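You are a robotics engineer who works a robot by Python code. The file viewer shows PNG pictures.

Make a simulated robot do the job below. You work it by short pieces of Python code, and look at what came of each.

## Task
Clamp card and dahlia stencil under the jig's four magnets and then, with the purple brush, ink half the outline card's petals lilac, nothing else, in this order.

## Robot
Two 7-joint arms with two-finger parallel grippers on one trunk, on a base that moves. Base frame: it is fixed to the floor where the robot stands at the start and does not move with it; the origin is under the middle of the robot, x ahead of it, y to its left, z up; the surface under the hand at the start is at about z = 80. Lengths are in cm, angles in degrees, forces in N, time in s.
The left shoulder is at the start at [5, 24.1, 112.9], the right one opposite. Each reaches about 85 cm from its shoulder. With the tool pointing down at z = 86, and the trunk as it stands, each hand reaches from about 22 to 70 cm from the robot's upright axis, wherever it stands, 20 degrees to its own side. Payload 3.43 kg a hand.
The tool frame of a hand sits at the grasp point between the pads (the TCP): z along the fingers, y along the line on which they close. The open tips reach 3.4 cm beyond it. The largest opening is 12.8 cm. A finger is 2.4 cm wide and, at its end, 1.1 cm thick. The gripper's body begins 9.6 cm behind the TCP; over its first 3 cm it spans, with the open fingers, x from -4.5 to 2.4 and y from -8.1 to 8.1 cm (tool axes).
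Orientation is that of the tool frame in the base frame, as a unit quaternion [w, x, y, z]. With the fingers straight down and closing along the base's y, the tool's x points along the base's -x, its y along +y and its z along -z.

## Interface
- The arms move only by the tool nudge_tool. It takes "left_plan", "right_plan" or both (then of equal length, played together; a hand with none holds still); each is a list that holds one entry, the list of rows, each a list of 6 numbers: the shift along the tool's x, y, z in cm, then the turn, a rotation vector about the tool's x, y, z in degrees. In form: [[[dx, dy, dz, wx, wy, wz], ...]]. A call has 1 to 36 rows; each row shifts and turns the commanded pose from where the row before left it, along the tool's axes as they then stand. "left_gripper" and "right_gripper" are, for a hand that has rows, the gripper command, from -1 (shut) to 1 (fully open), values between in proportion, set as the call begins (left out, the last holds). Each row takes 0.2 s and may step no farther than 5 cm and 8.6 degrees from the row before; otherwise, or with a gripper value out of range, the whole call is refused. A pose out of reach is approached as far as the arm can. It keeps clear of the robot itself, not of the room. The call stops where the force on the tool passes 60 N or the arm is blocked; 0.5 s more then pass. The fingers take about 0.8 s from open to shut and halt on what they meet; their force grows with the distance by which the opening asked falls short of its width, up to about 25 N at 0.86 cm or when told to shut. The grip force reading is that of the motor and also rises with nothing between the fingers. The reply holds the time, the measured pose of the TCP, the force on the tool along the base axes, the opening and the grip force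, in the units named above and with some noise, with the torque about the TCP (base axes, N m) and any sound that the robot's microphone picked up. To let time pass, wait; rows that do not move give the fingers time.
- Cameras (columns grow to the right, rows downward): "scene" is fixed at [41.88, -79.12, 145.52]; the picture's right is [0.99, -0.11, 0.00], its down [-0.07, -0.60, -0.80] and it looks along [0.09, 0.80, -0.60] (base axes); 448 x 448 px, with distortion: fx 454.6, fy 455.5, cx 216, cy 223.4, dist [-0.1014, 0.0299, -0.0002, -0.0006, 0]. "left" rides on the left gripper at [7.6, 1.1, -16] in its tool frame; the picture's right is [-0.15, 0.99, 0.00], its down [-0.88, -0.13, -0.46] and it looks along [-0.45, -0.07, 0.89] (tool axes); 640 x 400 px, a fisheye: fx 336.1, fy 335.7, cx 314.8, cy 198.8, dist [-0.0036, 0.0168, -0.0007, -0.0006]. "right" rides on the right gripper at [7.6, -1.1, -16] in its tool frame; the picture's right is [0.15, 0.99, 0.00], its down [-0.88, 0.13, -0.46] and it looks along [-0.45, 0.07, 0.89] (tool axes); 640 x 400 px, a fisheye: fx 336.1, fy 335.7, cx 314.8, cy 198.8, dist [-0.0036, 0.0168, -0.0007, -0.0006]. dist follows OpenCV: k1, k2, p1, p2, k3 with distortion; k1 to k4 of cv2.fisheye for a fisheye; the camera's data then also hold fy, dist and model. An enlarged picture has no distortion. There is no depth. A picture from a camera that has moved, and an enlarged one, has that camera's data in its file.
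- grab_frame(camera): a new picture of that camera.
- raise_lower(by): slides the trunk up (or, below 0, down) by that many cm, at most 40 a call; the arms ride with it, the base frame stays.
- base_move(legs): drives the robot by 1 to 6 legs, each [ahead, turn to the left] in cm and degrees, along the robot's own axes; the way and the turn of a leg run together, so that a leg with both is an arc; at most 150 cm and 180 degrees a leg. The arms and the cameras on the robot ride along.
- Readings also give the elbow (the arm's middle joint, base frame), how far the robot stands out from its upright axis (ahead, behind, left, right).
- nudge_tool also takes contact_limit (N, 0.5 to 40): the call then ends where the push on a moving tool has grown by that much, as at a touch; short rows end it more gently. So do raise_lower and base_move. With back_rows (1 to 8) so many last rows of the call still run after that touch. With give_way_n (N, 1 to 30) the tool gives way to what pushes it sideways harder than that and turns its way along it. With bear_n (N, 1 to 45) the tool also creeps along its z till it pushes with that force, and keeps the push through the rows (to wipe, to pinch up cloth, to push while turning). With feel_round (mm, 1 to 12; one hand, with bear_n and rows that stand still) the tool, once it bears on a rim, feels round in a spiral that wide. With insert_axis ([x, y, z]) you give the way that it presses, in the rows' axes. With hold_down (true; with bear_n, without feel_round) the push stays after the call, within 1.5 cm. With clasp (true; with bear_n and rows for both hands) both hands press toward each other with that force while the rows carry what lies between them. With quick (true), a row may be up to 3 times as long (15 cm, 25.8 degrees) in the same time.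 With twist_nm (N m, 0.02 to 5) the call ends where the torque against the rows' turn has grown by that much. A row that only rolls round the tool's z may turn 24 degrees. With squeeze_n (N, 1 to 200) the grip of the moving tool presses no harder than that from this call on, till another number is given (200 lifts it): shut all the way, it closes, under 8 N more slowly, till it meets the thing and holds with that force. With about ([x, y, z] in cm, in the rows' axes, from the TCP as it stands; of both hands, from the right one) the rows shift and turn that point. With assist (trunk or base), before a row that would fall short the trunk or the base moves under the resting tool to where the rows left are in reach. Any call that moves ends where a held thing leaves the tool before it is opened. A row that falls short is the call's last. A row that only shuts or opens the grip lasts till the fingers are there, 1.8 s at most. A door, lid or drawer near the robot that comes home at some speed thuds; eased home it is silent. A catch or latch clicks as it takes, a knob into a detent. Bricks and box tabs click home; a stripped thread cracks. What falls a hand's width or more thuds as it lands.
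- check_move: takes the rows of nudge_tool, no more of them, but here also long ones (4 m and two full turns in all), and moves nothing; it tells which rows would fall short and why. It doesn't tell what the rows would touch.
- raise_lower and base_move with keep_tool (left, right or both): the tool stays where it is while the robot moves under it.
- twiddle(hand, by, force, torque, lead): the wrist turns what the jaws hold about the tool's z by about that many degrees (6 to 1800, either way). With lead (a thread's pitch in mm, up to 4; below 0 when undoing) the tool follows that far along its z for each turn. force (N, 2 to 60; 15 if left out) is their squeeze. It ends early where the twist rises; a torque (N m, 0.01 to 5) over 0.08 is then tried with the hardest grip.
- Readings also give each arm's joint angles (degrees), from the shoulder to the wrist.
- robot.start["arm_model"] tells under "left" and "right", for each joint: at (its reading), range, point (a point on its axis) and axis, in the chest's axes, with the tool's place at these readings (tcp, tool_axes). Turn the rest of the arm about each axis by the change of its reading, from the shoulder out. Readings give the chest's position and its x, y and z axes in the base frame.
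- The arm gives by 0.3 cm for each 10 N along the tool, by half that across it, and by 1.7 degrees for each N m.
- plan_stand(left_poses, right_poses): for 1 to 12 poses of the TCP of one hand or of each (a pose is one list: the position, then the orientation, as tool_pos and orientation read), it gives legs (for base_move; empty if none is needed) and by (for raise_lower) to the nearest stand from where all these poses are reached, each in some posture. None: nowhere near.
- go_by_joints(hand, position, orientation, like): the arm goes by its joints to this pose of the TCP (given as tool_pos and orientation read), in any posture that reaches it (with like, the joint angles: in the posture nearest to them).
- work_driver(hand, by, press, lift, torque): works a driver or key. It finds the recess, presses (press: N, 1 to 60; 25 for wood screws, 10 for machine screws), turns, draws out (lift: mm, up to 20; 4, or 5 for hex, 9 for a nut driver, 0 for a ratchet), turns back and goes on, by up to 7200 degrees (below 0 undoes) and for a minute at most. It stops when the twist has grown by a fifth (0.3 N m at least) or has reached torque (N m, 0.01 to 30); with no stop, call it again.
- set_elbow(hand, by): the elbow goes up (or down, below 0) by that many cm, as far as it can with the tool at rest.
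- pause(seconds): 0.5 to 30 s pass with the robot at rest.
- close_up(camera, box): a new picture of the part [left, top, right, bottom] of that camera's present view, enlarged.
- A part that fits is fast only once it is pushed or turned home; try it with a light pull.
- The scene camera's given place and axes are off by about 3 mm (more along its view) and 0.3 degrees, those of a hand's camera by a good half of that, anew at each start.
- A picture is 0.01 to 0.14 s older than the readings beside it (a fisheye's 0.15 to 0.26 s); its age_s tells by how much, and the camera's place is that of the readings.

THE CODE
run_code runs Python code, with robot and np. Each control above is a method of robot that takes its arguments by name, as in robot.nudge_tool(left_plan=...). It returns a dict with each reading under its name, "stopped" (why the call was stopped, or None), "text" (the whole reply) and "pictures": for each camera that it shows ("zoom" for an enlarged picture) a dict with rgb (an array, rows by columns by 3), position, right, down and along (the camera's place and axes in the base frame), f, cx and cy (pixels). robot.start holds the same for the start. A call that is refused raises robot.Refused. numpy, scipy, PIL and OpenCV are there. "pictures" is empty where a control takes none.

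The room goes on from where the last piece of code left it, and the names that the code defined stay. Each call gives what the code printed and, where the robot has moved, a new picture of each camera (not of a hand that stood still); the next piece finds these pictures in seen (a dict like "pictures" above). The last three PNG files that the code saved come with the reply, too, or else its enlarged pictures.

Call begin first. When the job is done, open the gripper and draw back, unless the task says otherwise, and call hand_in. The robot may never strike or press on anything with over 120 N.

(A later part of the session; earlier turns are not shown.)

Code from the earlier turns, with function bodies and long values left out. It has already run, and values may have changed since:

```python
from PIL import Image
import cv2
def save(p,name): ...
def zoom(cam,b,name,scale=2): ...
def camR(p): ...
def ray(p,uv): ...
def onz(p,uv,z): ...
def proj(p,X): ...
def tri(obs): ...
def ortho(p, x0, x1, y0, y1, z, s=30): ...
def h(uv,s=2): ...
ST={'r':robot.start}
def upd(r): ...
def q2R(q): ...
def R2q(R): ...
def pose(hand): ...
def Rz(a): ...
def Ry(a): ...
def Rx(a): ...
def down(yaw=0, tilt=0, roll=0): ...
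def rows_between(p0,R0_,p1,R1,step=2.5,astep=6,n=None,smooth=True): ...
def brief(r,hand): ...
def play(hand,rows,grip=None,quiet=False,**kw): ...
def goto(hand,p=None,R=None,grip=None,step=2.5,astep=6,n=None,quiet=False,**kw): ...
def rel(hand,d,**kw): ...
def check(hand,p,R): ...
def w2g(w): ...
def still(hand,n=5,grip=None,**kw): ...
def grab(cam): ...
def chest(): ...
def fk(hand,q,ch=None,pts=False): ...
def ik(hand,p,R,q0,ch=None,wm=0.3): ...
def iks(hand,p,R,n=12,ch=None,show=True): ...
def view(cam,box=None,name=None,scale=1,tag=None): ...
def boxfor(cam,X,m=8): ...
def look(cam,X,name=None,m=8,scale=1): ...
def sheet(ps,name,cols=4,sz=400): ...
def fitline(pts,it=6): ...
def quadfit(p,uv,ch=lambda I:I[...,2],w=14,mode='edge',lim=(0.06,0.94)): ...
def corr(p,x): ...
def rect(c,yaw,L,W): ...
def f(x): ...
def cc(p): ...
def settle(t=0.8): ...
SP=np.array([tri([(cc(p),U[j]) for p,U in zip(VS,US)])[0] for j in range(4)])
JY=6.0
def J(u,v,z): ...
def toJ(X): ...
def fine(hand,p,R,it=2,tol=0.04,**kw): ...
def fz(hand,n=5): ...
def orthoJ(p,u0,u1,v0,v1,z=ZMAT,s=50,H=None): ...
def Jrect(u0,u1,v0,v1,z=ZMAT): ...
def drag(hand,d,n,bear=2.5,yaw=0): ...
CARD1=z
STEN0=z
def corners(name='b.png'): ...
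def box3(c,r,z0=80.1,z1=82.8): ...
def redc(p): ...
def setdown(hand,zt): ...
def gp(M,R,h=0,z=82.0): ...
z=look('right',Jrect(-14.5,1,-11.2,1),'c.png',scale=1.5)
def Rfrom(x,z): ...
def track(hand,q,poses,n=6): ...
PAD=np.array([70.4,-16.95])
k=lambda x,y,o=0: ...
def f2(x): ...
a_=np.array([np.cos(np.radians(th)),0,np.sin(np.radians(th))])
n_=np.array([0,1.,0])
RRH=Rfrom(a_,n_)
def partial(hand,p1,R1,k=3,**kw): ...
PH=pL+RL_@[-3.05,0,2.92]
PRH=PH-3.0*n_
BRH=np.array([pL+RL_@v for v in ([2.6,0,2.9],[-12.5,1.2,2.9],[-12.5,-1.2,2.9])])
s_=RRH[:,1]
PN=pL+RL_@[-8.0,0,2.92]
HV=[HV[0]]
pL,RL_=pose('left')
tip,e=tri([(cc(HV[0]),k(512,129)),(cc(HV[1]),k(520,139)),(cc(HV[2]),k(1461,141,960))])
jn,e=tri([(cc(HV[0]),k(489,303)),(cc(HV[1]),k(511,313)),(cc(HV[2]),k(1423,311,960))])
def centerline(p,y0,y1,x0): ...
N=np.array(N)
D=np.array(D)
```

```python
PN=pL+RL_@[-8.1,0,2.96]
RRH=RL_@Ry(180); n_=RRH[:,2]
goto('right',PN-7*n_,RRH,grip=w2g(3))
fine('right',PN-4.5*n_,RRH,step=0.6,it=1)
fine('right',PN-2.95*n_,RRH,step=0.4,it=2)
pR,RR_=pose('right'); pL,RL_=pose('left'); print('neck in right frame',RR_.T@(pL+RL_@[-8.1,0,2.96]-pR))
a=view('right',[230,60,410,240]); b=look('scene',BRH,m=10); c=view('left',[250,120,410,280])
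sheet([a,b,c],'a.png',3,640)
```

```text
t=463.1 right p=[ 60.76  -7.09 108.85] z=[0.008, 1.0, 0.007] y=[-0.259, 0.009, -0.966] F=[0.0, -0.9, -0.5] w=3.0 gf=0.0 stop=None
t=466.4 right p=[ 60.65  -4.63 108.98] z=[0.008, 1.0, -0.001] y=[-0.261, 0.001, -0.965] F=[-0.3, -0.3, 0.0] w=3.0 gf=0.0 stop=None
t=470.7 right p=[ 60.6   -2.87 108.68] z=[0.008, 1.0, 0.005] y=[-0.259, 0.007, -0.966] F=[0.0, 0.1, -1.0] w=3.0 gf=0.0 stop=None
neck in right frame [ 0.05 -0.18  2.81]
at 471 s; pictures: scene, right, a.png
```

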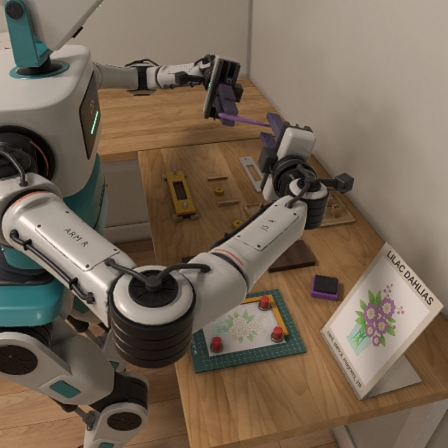

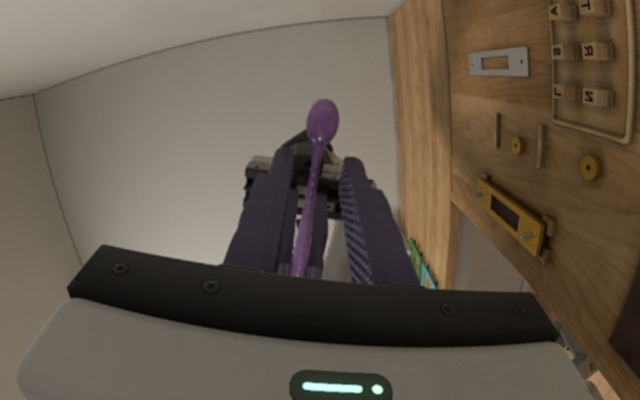

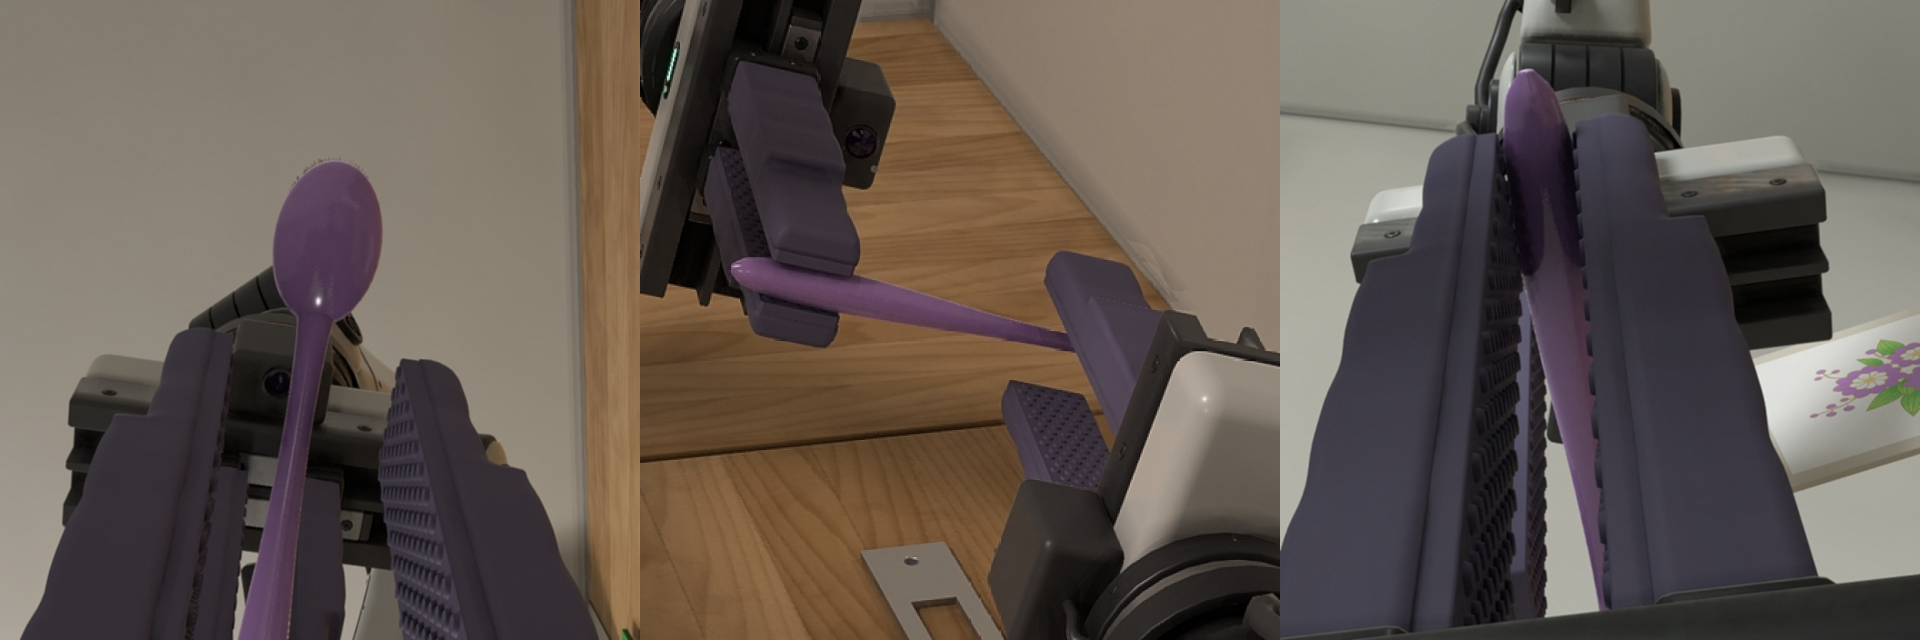

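```python
for i in range(4):
    pR,RR_=pose('right'); pL,RL_=pose('left'); e=RR_.T@(pL+RL_@[-8.1,0,2.96]-pR)-[0,0,2.95]; print(e)
    if np.abs(e[1:]).max()<0.06: break
    play('right',[[float(v) for v in e*0.25]+[0,0,0]]*2,quiet=True); settle(0.6)
a=view('right',[230,60,410,240],'a.png')
```

```text
[ 0.05 -0.18 -0.14]
[-0.05 -0.05  0.06]
[-0.01 -0.06  0.01]
at 473 s; pictures: scene, a.png
```

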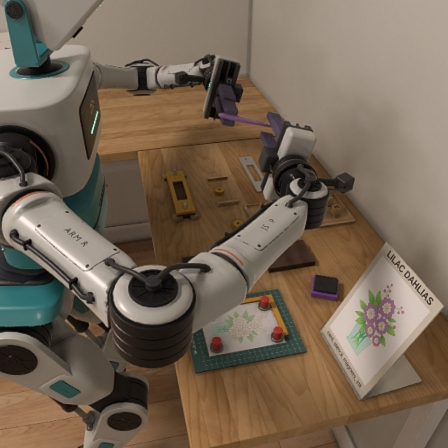

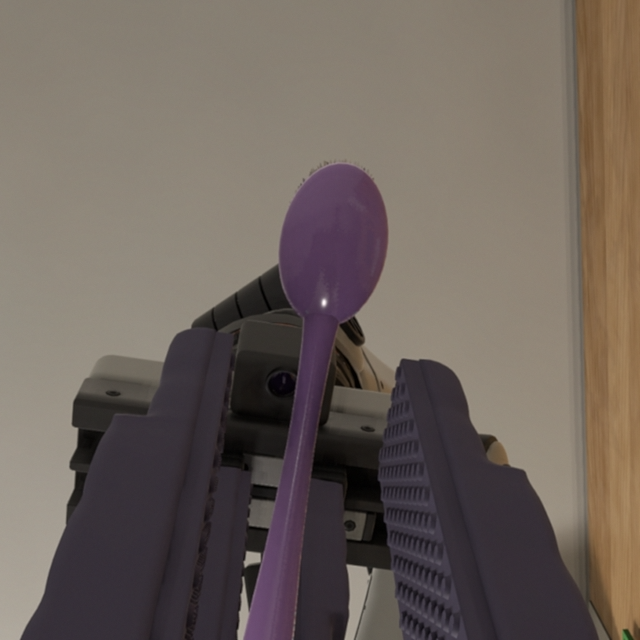

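```python
r=still('right',8,grip=-1,squeeze_n=200)
r=settle(0.8);brief(r,'right');brief(r,'left')
a=view('right',[230,60,410,240]); b=look('scene',BRH,m=10)
sheet([a,b],'a.png',2,800)
HL=pose('left');HR=pose('right')
```

```text
t=475.1 right p=[ 60.72  -3.03 108.79] z=[-0.003, 1.0, 0.006] y=[-0.259, 0.005, -0.966] F=[1.1, 1.0, 0.9] w=0.49 gf=25.4 stop=None
t=475.9 right p=[ 60.72  -3.02 108.79] z=[-0.003, 1.0, 0.006] y=[-0.259, 0.005, -0.966] F=[0.9, -0.6, 0.6] w=0.49 gf=25.0 stop=None
t=475.9 left p=[ 52.89   2.93 110.94] z=[-0.003, -1.0, -0.004] y=[-0.258, 0.005, -0.966] F=[-0.5, -0.3, -0.8] w=1.12 gf=14.9 stop=None
at 476 s; pictures: scene, right, a.png
```

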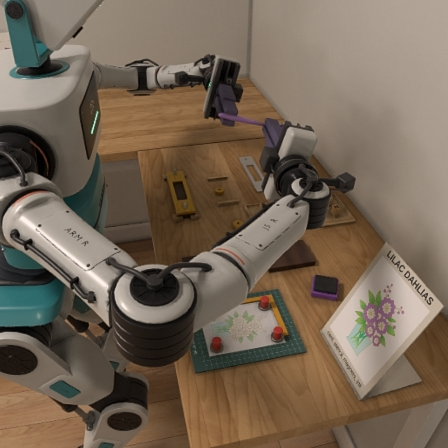

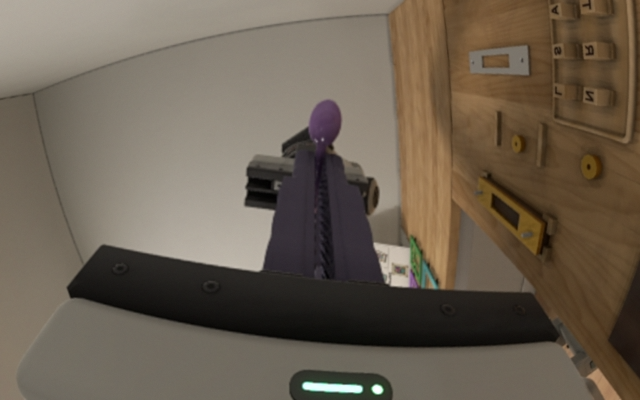

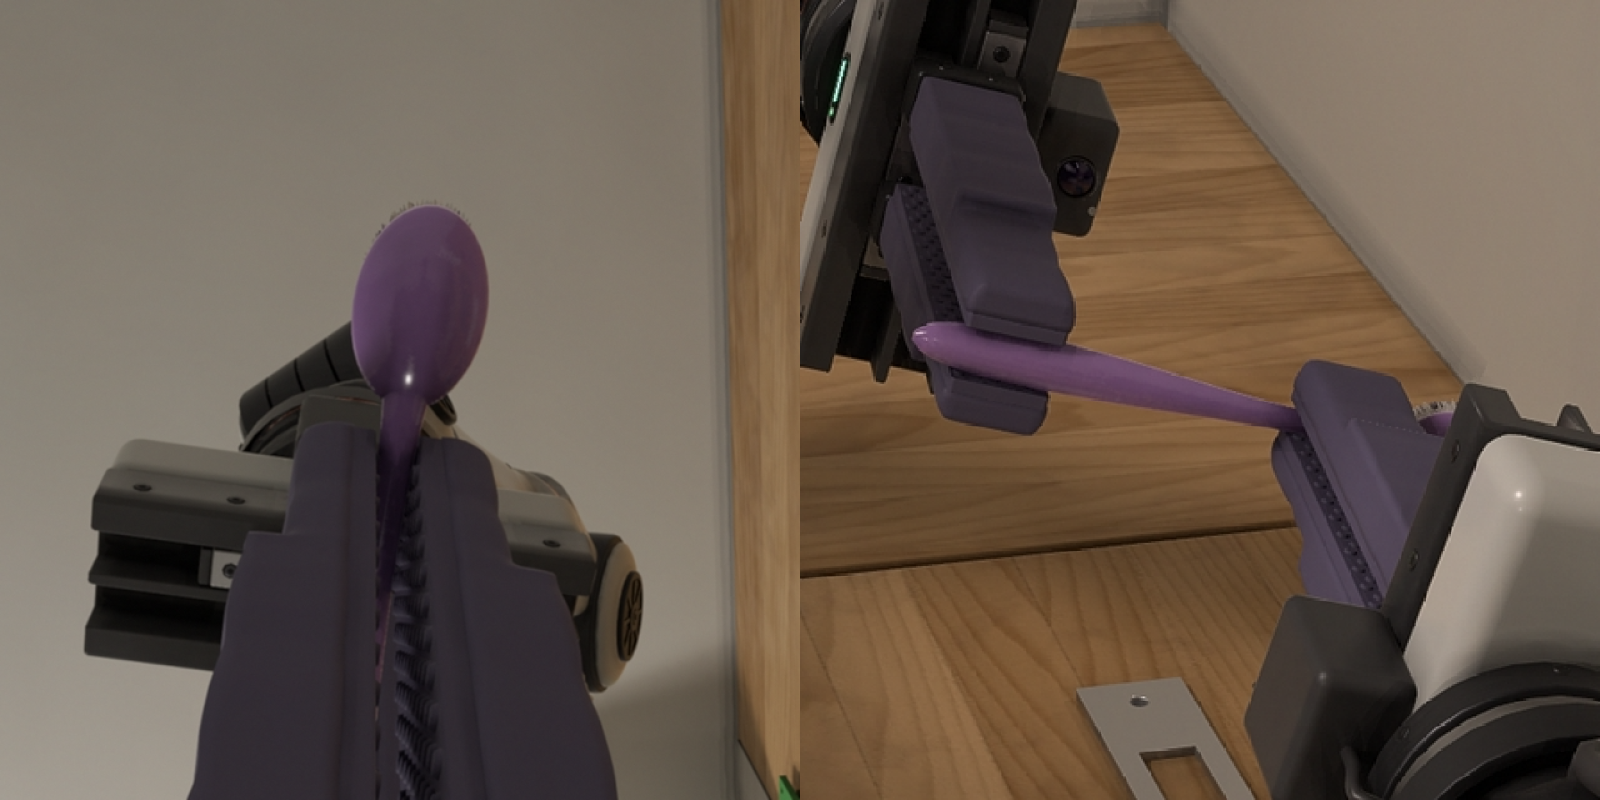

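```python
still('left',6,grip=w2g(3.5))
a=view('right',[230,60,410,240]); REF0=a
rel('left',[0,7,0],step=1.2)
still('left',5,grip=1); settle(0.6)
pR,RR_=pose('right')
HB=np.array([pR+RR_@v for v in ([-2,-2,2],[5.2,2,4.5],[5.2,-2,2],[-2,2,4.5])])
b=look('left',HB,m=6); c=view('right',[230,60,410,240])
sheet([a,b,c],'a.png',3,640)
brief(ST['r'],'right')
```

```text
t=477.7 left p=[ 52.89   2.93 110.94] z=[-0.003, -1.0, -0.004] y=[-0.258, 0.005, -0.966] F=[0.4, -0.2, 0.7] w=3.49 gf=0.0 stop=None
t=479.6 left p=[ 52.69   9.97 111.  ] z=[-0.003, -1.0, -0.004] y=[-0.258, 0.005, -0.966] F=[0.7, 0.0, -1.1] w=3.49 gf=0.0 stop=None
t=481.8 left p=[ 52.7    9.95 111.  ] z=[-0.003, -1.0, -0.004] y=[-0.258, 0.005, -0.966] F=[0.0, -0.6, 0.1] w=12.76 gf=0.0 stop=None
t=482.4 right p=[ 60.67  -2.95 108.82] z=[-0.001, 1.0, 0.006] y=[-0.259, 0.005, -0.966] F=[-0.1, -0.8, 0.4] w=0.48 gf=25.5 stop=None
at 482 s; pictures: scene, left, a.png
```

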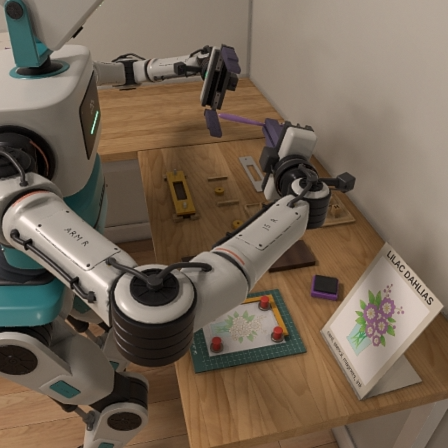

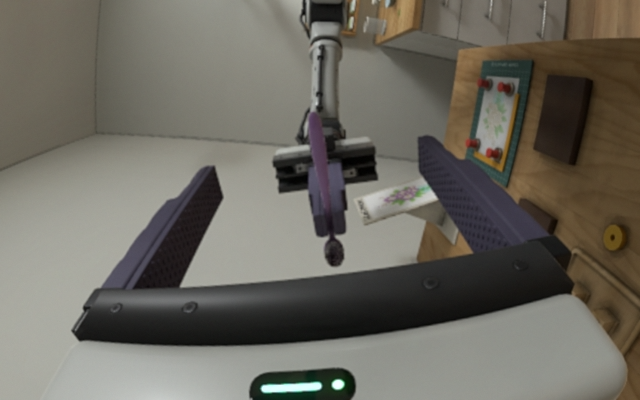

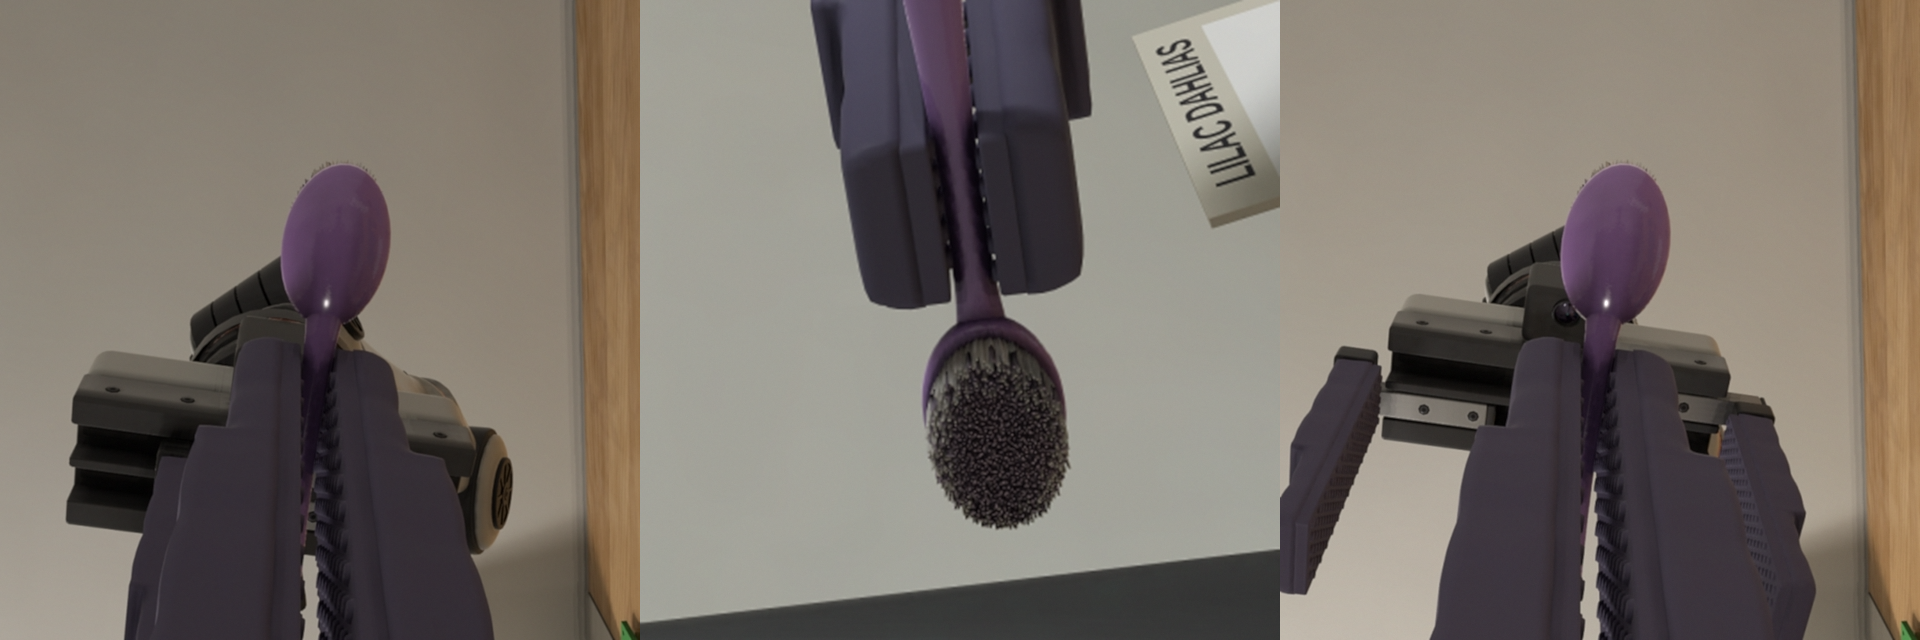

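```python
rel('left',[0,4,-4],step=1.5)
partial('right',[56,-12,109],down(-180),4)
settle()
pR,RR_=pose('right')
HB=np.array([pR+RR_@v for v in ([-2,0,1],[5.2,0,4.5],[5.2,0,1],[-2,0,4.5])])
PV=look('left',HB,'a.png',m=6,scale=2)
print(cc(PV)['position'],pR)
```

```text
t=483.9 left p=[ 52.92  13.84 106.81] z=[-0.003, -1.0, -0.002] y=[-0.258, 0.003, -0.966] F=[0.4, 0.3, 0.4] w=12.76 gf=0.1 stop=None
t=485.5 right p=[ 59.37  -5.2  108.96] z=[-0.04, 0.925, -0.377] y=[-0.204, -0.377, -0.903] F=[0.2, 0.1, -0.1] w=0.48 gf=25.2 stop=None
     [103.0, 51.7, -99.5, 98.4, -21.0, 50.2, 31.9] [38.07, -47.1, 117.74] [12.75, 0.06, 113.46]
t=487.2 right p=[ 58.52  -7.57 108.89] z=[-0.058, 0.709, -0.703] y=[-0.132, -0.704, -0.698] F=[-0.4, -0.5, 0.1] w=0.48 gf=25.0 stop=None
     [118.0, 46.2, -106.6, 96.4, -34.9, 62.6, 45.6] [38.11, -44.97, 123.44] [12.75, 0.05, 113.46]
t=488.9 right p=[ 57.22  -9.57 109.03] z=[-0.032, 0.384, -0.923] y=[-0.063, -0.922, -0.381] F=[0.2, 0.0, -0.6] w=0.48 gf=24.6 stop=None
     [129.6, 37.2, -112.5, 95.6, -43.6, 74.3, 53.5] [38.07, -41.26, 129.19] [12.74, 0.05, 113.47]
t=490.4 right p=[ 55.99 -11.99 108.99] z=[-0.002, -0.004, -1.0] y=[0.008, -1.0, 0.004] F=[-0.3, -0.2, -0.1] w=0.48 gf=24.5 stop=None
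     [135.5, 26.5, -115.7, 94.4, -50.4, 86.4, 56.7] [38.48, -36.43, 133.47] [12.75, 0.06, 113.47]
[ 45.28  30.11 108.01] [ 55.99 -11.99 108.99]
at 491 s; pictures: scene, right, left, a.png
```

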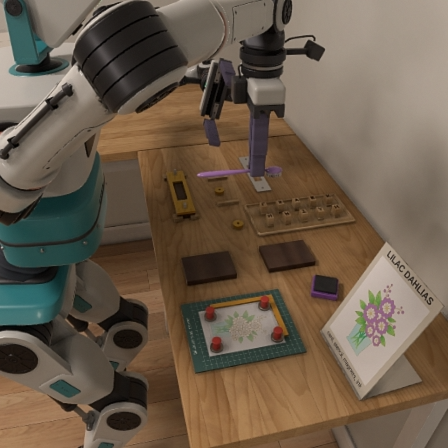

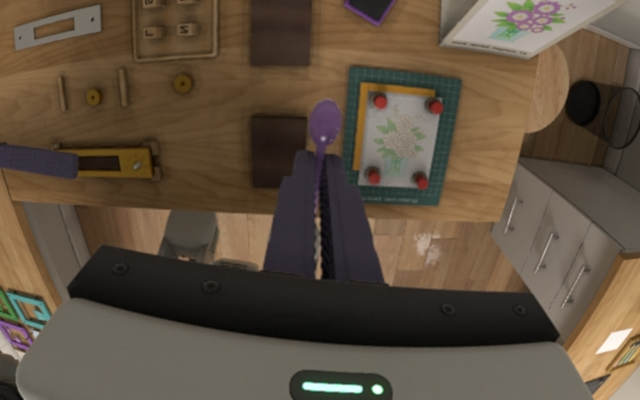

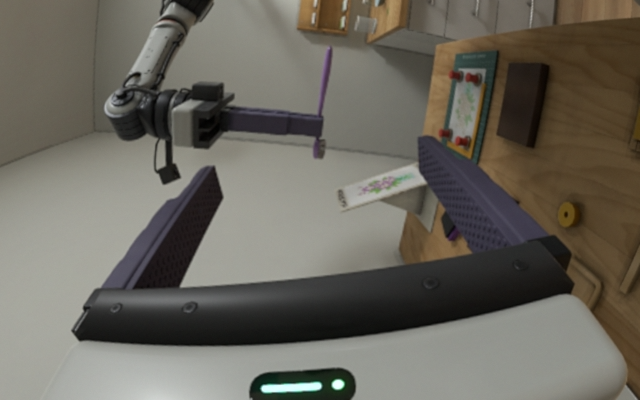

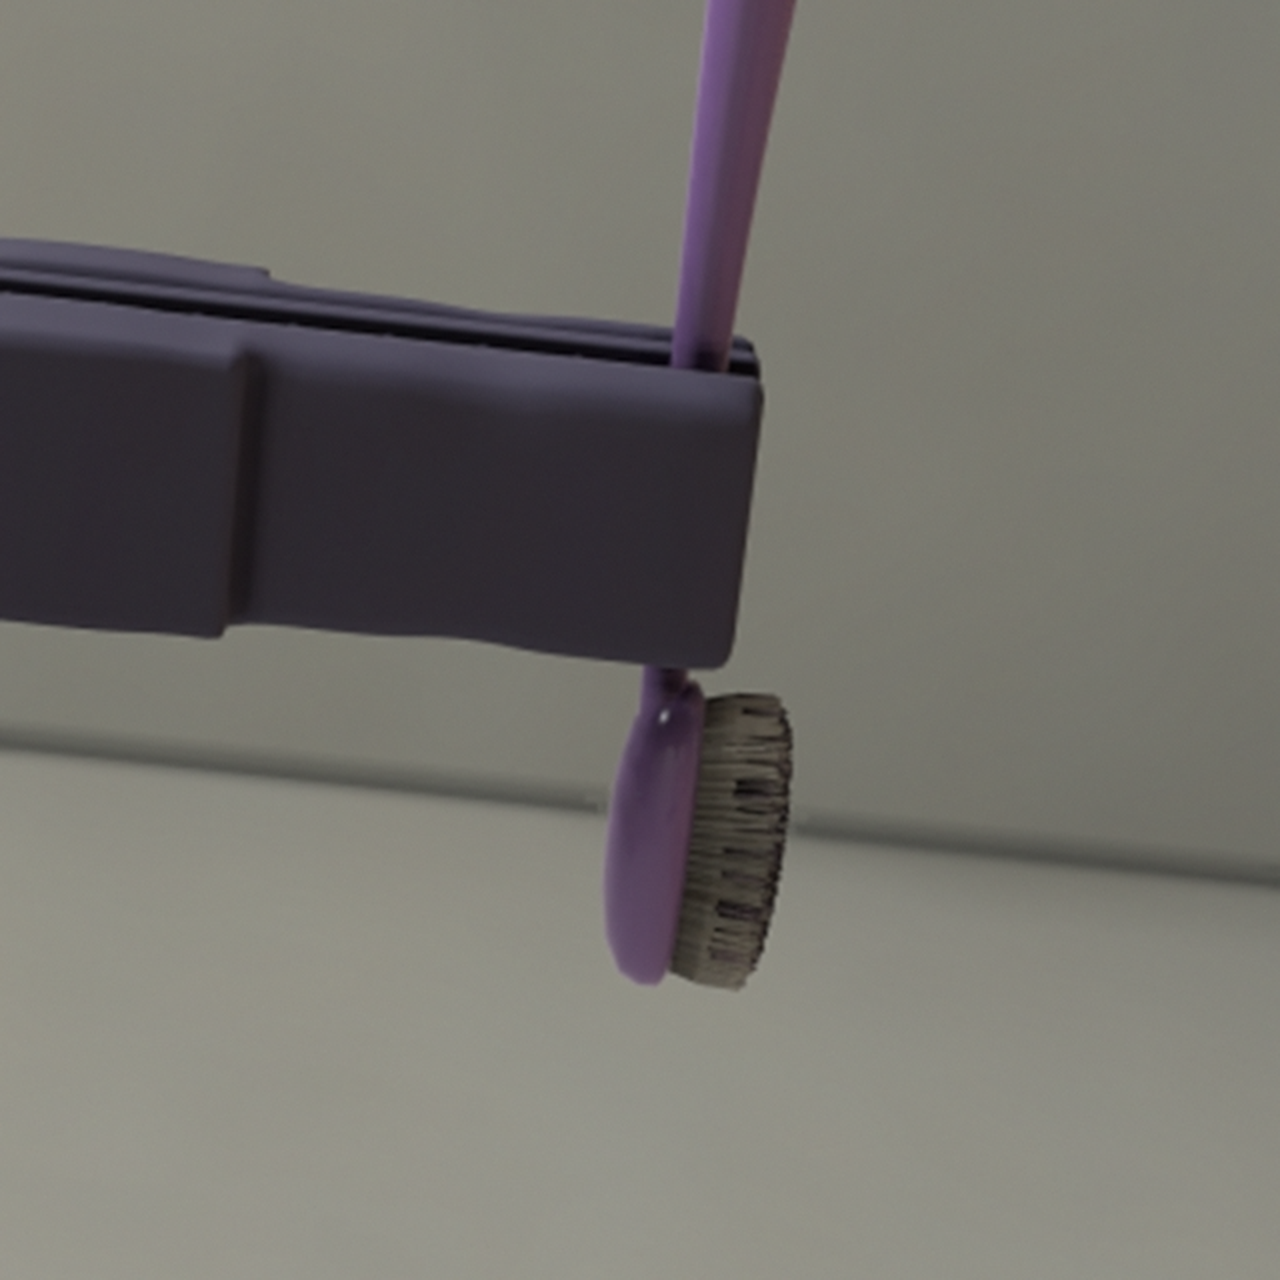

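```python
Lf=view('left');Sf=view('scene');Rf=view('right')
print('top left',tri([(cc(Lf),(342,211)),(Sf,(386,244))]),'top right',tri([(cc(Lf),(336,190)),(Sf,(446,291))]))
print('bottom',onz(Sf,[(321,335),(360,398)],80.2))
# opening mask in jig coordinates, from the stencil on its riser
p=cc(STEN0);C,Q=quadfit(p,proj(p,SP*[1,1,0]+[0,0,81.55]),w=10);C,Q=quadfit(p,C,w=4)
SCL=50;U1,V1=0.5,0.5
def uv2px(u,v): return ((V1-np.asarray(v))*SCL-0.5,(U1-np.asarray(u))*SCL-0.5)
dst=np.array([uv2px(*c) for c in [(-14.01,-0.03),(-0.04,-0.03),(-0.04,-10.74),(-14.01,-10.74)]],np.float32)
Hm=cv2.getPerspectiveTransform(C.astype(np.float32),dst)
W=cv2.warpPerspective(np.asarray(STEN0['rgb']).astype(np.uint8),Hm,(int(11.7*SCL),int(15*SCL)),flags=cv2.INTER_CUBIC).astype(float)
MASK=((W[...,2]<62)&(W[...,0]-W[...,2]>8))
MASK[:60]=0;MASK[540:]=0;MASK[:,:120]=0;MASK[:,500:]=0
n,LAB,st,cen=cv2.connectedComponentsWithStats(MASK.astype(np.uint8),connectivity=4)
print(n,MASK.sum()/SCL**2)
base=orthoJ(CARD1,-14.5,0.5,-11.2,0.5,z=80.5,s=SCL)
vis=base.copy();vis[MASK[:vis.shape[0],:vis.shape[1]]]=(150,60,200)
for i in range(-14,1):
    y=int(uv2px(i,0)[1]);cv2.line(vis,(0,y),(12,y),(255,0,0),1);cv2.putText(vis,str(i),(14,y+4),0,0.4,(255,0,0))
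for i in range(-11,1):
    x=int(uv2px(0,i)[0]);cv2.line(vis,(x,0),(x,12),(255,0,0),1);cv2.putText(vis,str(i),(x-8,24),0,0.4,(255,0,0))
Image.fromarray(vis).resize((vis.shape[1]*3//2,vis.shape[0]*3//2)).save('a.png')
```

```text
top left (array([ 75.56, -26.08,  99.17]), array([0.02, 0.02])) top right (array([ 78.1 , -39.13, 100.03]), array([1.03, 1.03]))
bottom [[ 66.74 -28.1   80.2 ]
 [ 69.38 -41.49  80.2 ]]
59 10.184
at 491 s; pictures: a.png
```

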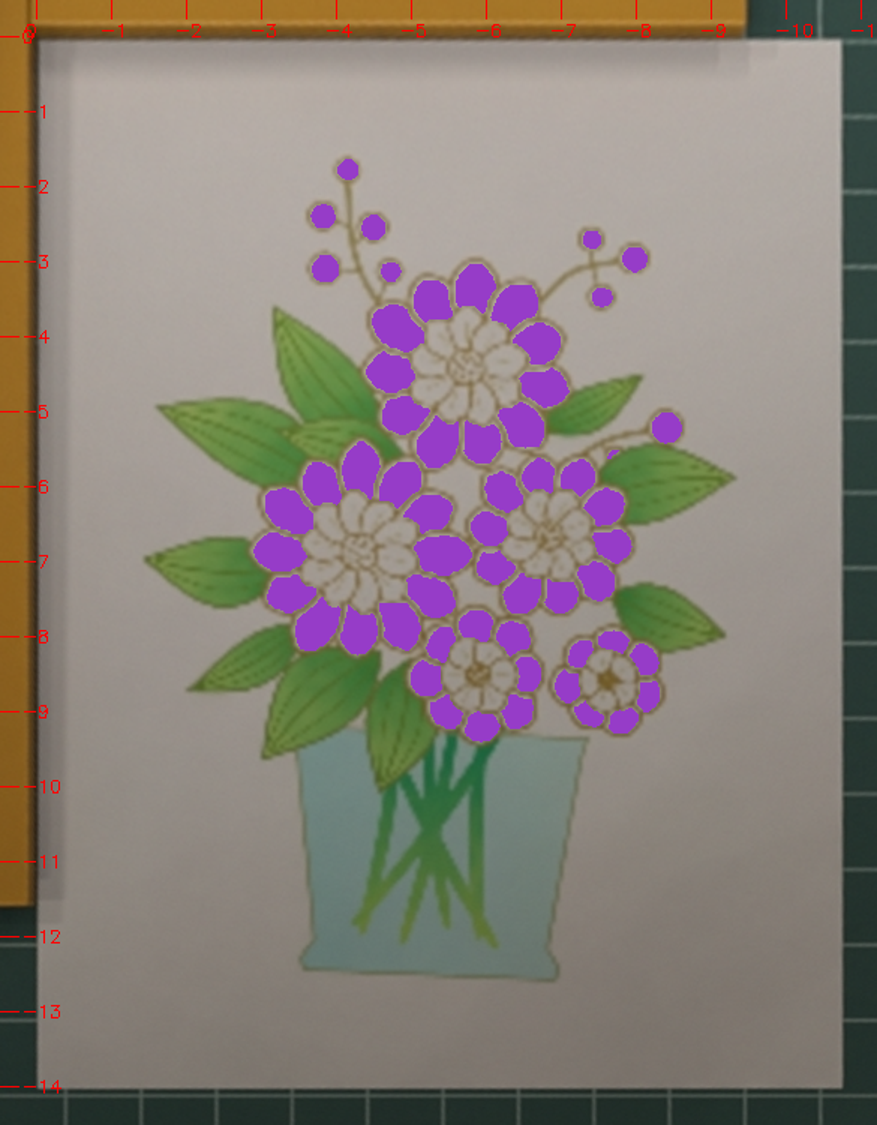

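```python
FACE=np.array([3.05,0,4.02])
def face(): 
    p,R=pose('right'); return p+R@FACE
def tcp_for(f,R): return np.array(f,float)-R@FACE
RP=down(-200); PADF=np.r_[PAD,82.0]-0.4*RP[:,0]
goto('right',tcp_for(PADF+[-3,0,10],RP),RP)
fine('right',tcp_for(PADF+[0,0,1.0],RP),RP,step=1,it=1)
print(face(),ST['r']['right_joint angles'])
a=view('right',[230,30,410,210]); b=look('scene',box3(PAD,3.5,80,84),m=2); c=look('left',box3(PAD,3.5,80,84),m=2)
sheet([a,b,c],'a.png',3,640)
```

```text
t=493.3 right p=[ 64.12 -15.81  95.7 ] z=[0.002, -0.002, -1.0] y=[-0.344, -0.939, 0.002] F=[-0.7, -0.4, -0.2] w=0.48 gf=24.6 stop=None
t=497.3 right p=[ 67.24 -15.84  86.98] z=[-0.007, 0.005, -1.0] y=[-0.347, -0.938, -0.003] F=[0.1, 0.4, -0.7] w=0.48 gf=25.0 stop=None
[ 70.07 -16.88  82.93] [108.4, 22.2, -125.6, 76.6, -64.6, 67.9, 64.2]
at 497 s; pictures: scene, right, a.png
```

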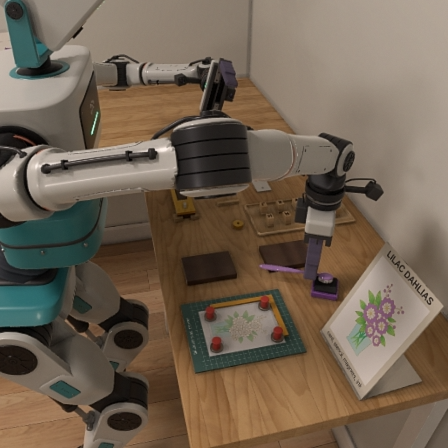

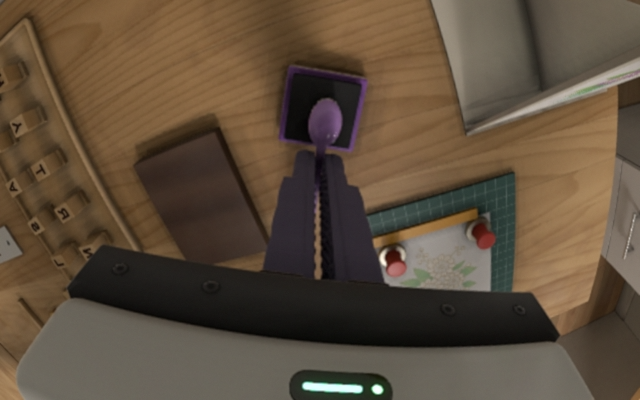

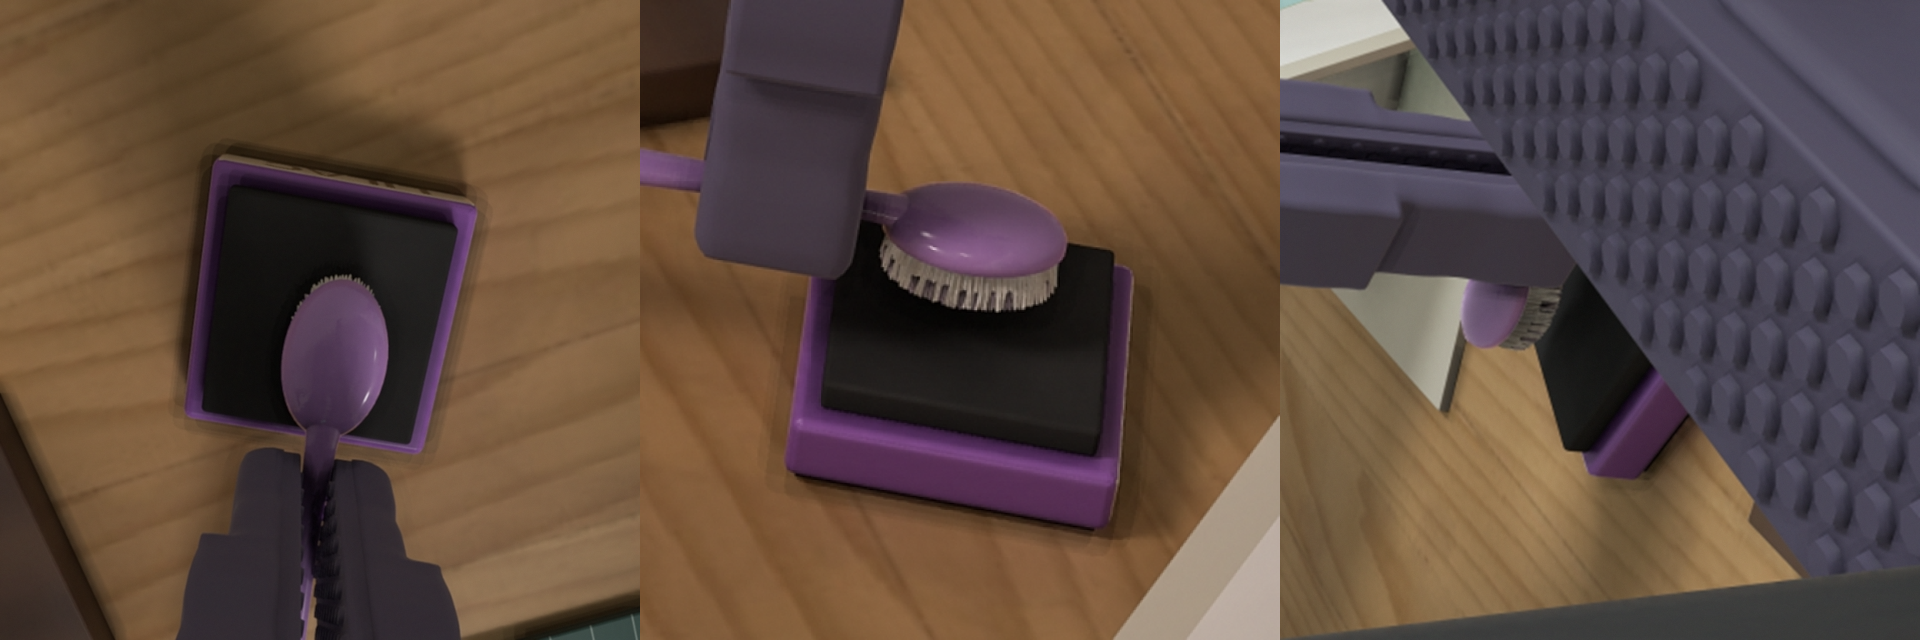

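```python
def mf(hand='right',n=6):
    r=still(hand,n,quiet=True); return np.array(r.get(hand+'_mean force',r[hand+'_force']))
print('zero',mf(),mf())
play('right',[[0,0,0.15,0,0,0]]*4,quiet=True)
for i in range(12):
    F=mf(); print(face(),F)
    if F[2]>2.0: break
    play('right',[[0,0,0.08,0,0,0]],quiet=True)
a=view('right',[230,60,410,240]); b=look('scene',box3(PAD,3.5,80,84),m=2)
sheet([REF0,a,b],'a.png',3,640)
```

```text
zero [ 0.18 -0.01 -0.1 ] [ 0.06  0.13 -0.14]
[ 70.1  -16.87  82.49] [-0.24  0.09 -0.03]
[ 70.09 -16.79  82.49] [-0.11 -0.01  0.12]
[ 70.08 -16.75  82.12] [ 0.16  0.01 -0.08]
[ 70.16 -16.76  82.09] [0.04 0.07 0.13]
[ 70.03 -16.92  82.1 ] [-0.12  0.21  0.47]
[ 70.05 -16.91  82.11] [-0.1   0.12  2.37]
at 511 s; pictures: scene, right, a.png
```

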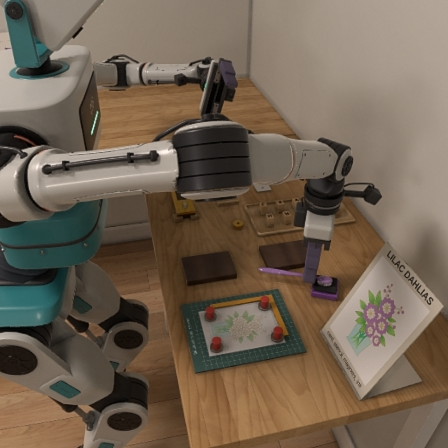

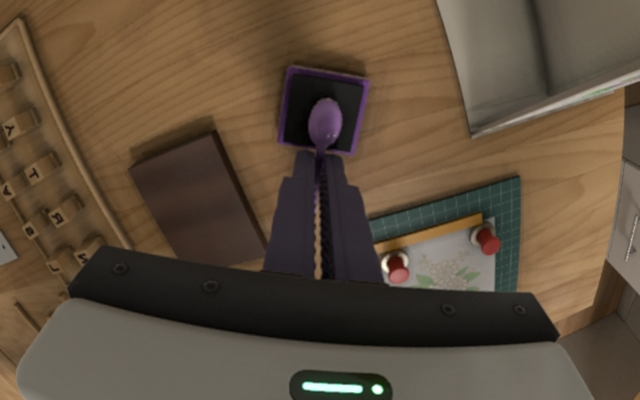

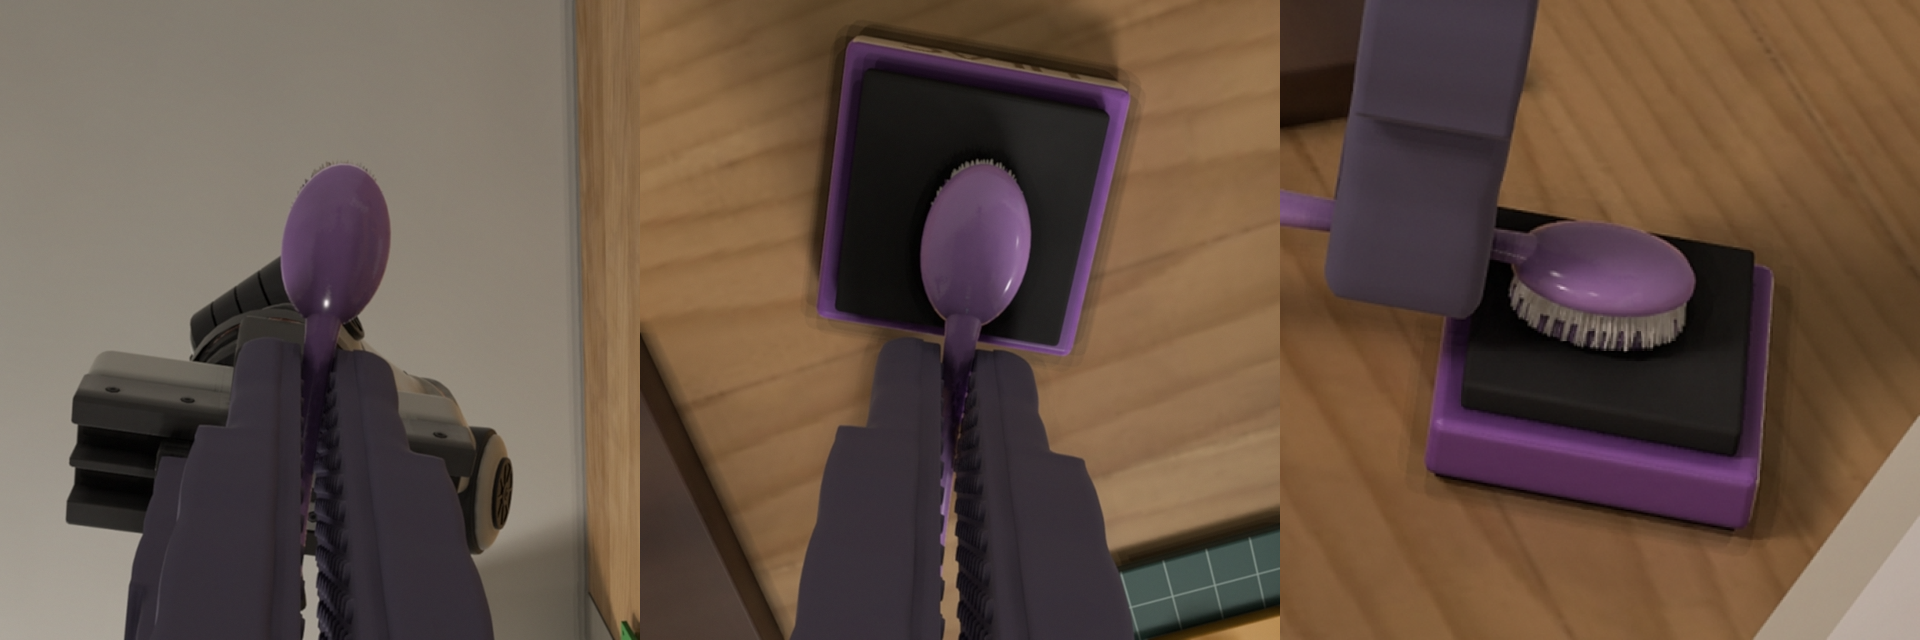

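```python
def dab(n=3,bear=2.5,hold=3):
    for i in range(n):
        r=still('right',hold,bear_n=bear,quiet=True); print('  dab',face(),r['right_force'],r['stopped'])
        play('right',[[0,0,-0.25,0,0,0]]*2,quiet=True)
        if i<n-1: play('right',[[0,0,0.15,0,0,0]]*2,quiet=True)
dab(3)
rel('right',[0,0,3],step=1); settle(0.5)
a=view('right',[230,60,410,240]); b=look('scene',box3(face()[:2],2,face()[2]-0.5,face()[2]+1.5),m=2)
sheet([a,b],'a.png',2,640)
```

```text
dab [ 70.05 -16.9   82.1 ] [0.2, 0.4, 2.1] None
  dab [ 70.11 -16.9   82.11] [-0.7, -0.6, 3.1] None
  dab [ 70.1  -16.84  82.13] [0.0, -1.2, 4.4] None
t=518.1 right p=[ 67.13 -15.86  89.5 ] z=[-0.007, 0.005, -1.0] y=[-0.335, -0.942, -0.003] F=[-0.2, -0.4, -0.1] w=0.48 gf=25.1 stop=None
at 519 s; pictures: scene, right, a.png
```

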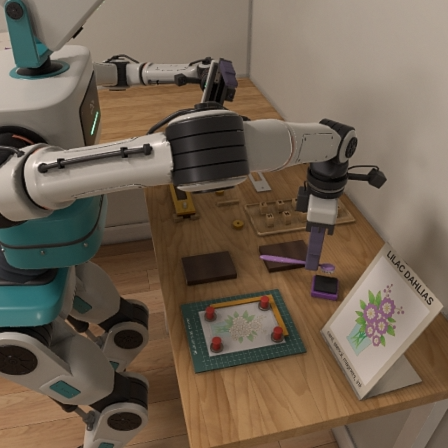

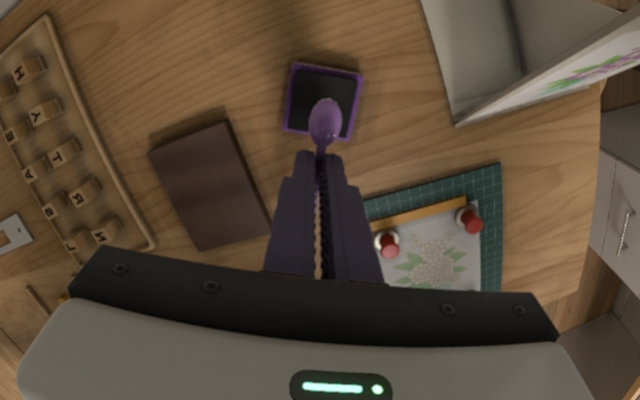

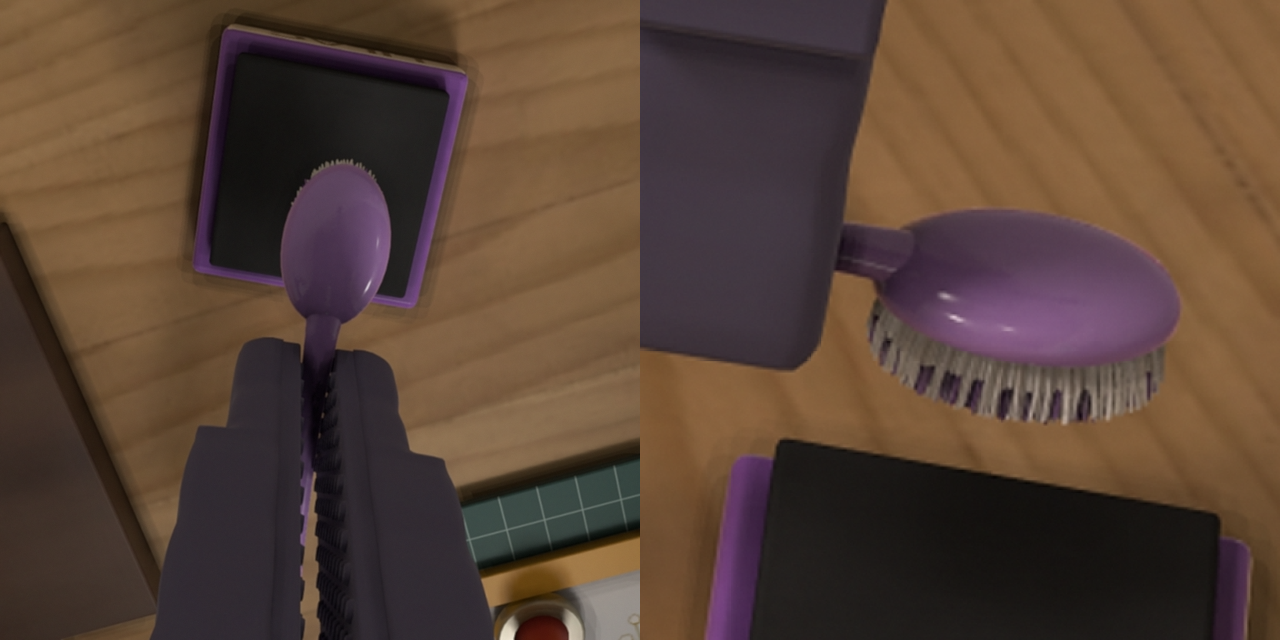

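```python
q=cc(a); pR,RR_=a['tool']; d=RR_.T@ray(q,[335,243])[0]; o=RR_.T@(q['position']-pR); hc=o+d*(3.05-o[2])/d[2]; print('head centre in tool frame',hc)
FACE=np.array([hc[0],hc[1],4.02])
q=cc(z)
MAG=np.array([toJ(onz(q,k(*u),81.0))[0,:2] for u in [(569,815),(227,770),(663,299),(283,216)]]);print(MAG)
def Rphi(phi): return down(JY-90-phi)
def clearance(u,v,phi):
    a=np.array([np.sin(np.radians(phi)),np.cos(np.radians(phi))]); s=np.array([-a[1],a[0]]); c=np.array([u,v])
    t=np.linspace(0,2*np.pi,40)
    head=c+np.outer(1.5*np.cos(t),a)+np.outer(1.02*np.sin(t),s)
    fing=np.array([c-a*x+s*y for x in np.linspace(1.85,4.3,7) for y in (-1.4,1.4)]+[c-a*x+s*y for x in (1.85,4.3) for y in np.linspace(-1.4,1.4,7)])
    hand=np.array([c-a*x+s*y*w for x,w in zip(np.linspace(4.3,13.5,20),np.interp(np.linspace(4.3,13.5,20),[4.3,9,11,13.5],[0.3,0.6,0.62,0.3])) for y in (-1,1)])
    dm=lambda P:np.linalg.norm(P[:,None]-MAG[None],axis=2).min()
    return min(dm(head)-1.2,-head[:,0].max(),-head[:,1].max()),dm(fing)-1.0,dm(hand)-0.88
FL={'A':(-4.42,-5.72,1.1),'B':(-6.87,-4.32,1.1),'C':(-6.68,-6.85,0.85),'D':(-8.52,-5.88,0.68),'E':(-8.6,-7.63,0.55)}
for n,(u,v,r_) in FL.items():
    print(n,[(phi,np.min([clearance(u+r_*np.cos(t),v+r_*np.sin(t),phi) for t in np.linspace(0,6.28,16)],axis=0).round(1).tolist()) for phi in (0,10,20,30)])
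for u,v in [(-2.3,-4.4),(-2.6,-4.2),(-3.1,-7.5),(-3.3,-7.7),(-5.2,-8.3)]:
    print(u,v,[(phi,np.round(clearance(u,v,phi),1).tolist()) for phi in (10,20,30,40,55)])
ZS=80.62
R=Rphi(10)
goto('right',tcp_for([62,-19,88],down(-150)),down(-150),astep=7)
goto('right',tcp_for(J(-6.87,-4.32,85),R),R,astep=7)
settle(); print(toJ(face()),ST['r']['right_joint angles'])
b=view('right',[200,20,440,260],'a.png',1.5)
```

```text
head centre in tool frame [3.36 0.02 3.05]
[[ -1.4   -1.58]
 [ -1.46  -9.39]
 [-12.15  -1.91]
 [-12.56  -9.1 ]]
A [(0, [1.1, -0.5, 0.8]), (10, [1.2, 0.1, 1.5]), (20, [1.3, 0.5, 2.2]), (30, [1.3, 0.9, 2.9])]
B [(0, [1.7, 2.0, 3.1]), (10, [1.7, 1.6, 2.4]), (20, [1.8, 1.1, 1.3]), (30, [1.8, 0.8, 0.1])]
C [(0, [2.6, 2.0, 3.5]), (10, [2.7, 2.2, 3.5]), (20, [2.7, 1.5, 2.7]), (30, [2.7, 0.8, 1.9])]
D [(0, [2.1, 1.0, 2.3]), (10, [2.0, 0.3, 1.6]), (20, [1.9, -0.4, 0.8]), (30, [1.9, -0.9, 0.0])]
E [(0, [1.4, 1.0, 3.2]), (10, [1.3, 0.7, 2.6]), (20, [1.3, 0.3, 1.9]), (30, [1.2, -0.2, 1.2])]
-2.3 -4.4 [(10, [0.3, -0.4, 0.5]), (20, [0.3, 0.1, 1.3]), (30, [0.3, 0.8, 2.1]), (40, [0.3, 1.5, 2.8]), (55, [0.5, 2.2, 0.5])]
-2.6 -4.2 [(10, [0.2, -0.1, 0.8]), (20, [0.2, 0.5, 1.7]), (30, [0.2, 1.2, 2.4]), (40, [0.2, 1.8, 3.0]), (55, [0.3, 2.5, 0.2])]
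-3.1 -7.5 [(10, [0.1, -0.4, 2.3]), (20, [0.2, 0.0, 2.7]), (30, [0.2, 0.4, 3.2]), (40, [0.3, 0.8, 3.6]), (55, [0.3, 1.4, 2.7])]
-3.3 -7.7 [(10, [0.2, -0.1, 2.6]), (20, [0.2, 0.3, 3.0]), (30, [0.3, 0.7, 3.4]), (40, [0.3, 1.1, 3.9]), (55, [0.3, 1.6, 2.7])]
-5.2 -8.3 [(10, [1.7, 1.9, 4.4]), (20, [1.7, 2.3, 4.9]), (30, [1.7, 2.7, 4.8]), (40, [1.6, 2.9, 3.9]), (55, [1.5, 2.1, 2.2])]
t=521.0 right p=[ 59.36 -20.62  91.96] z=[0.003, 0.003, -1.0] y=[0.497, -0.868, -0.001] F=[0.6, 0.5, 0.0] w=0.48 gf=25.1 stop=None
t=523.6 right p=[ 51.66 -27.05  89.19] z=[-0.004, -0.004, -1.0] y=[0.998, -0.069, -0.004] F=[-0.3, 1.0, 0.4] w=0.48 gf=25.2 stop=None
[-7.13 -4.32 85.16] [118.9, 58.6, -125.3, 119.7, -81.8, 74.5, -30.6]
at 524 s; pictures: scene, right, a.png
```

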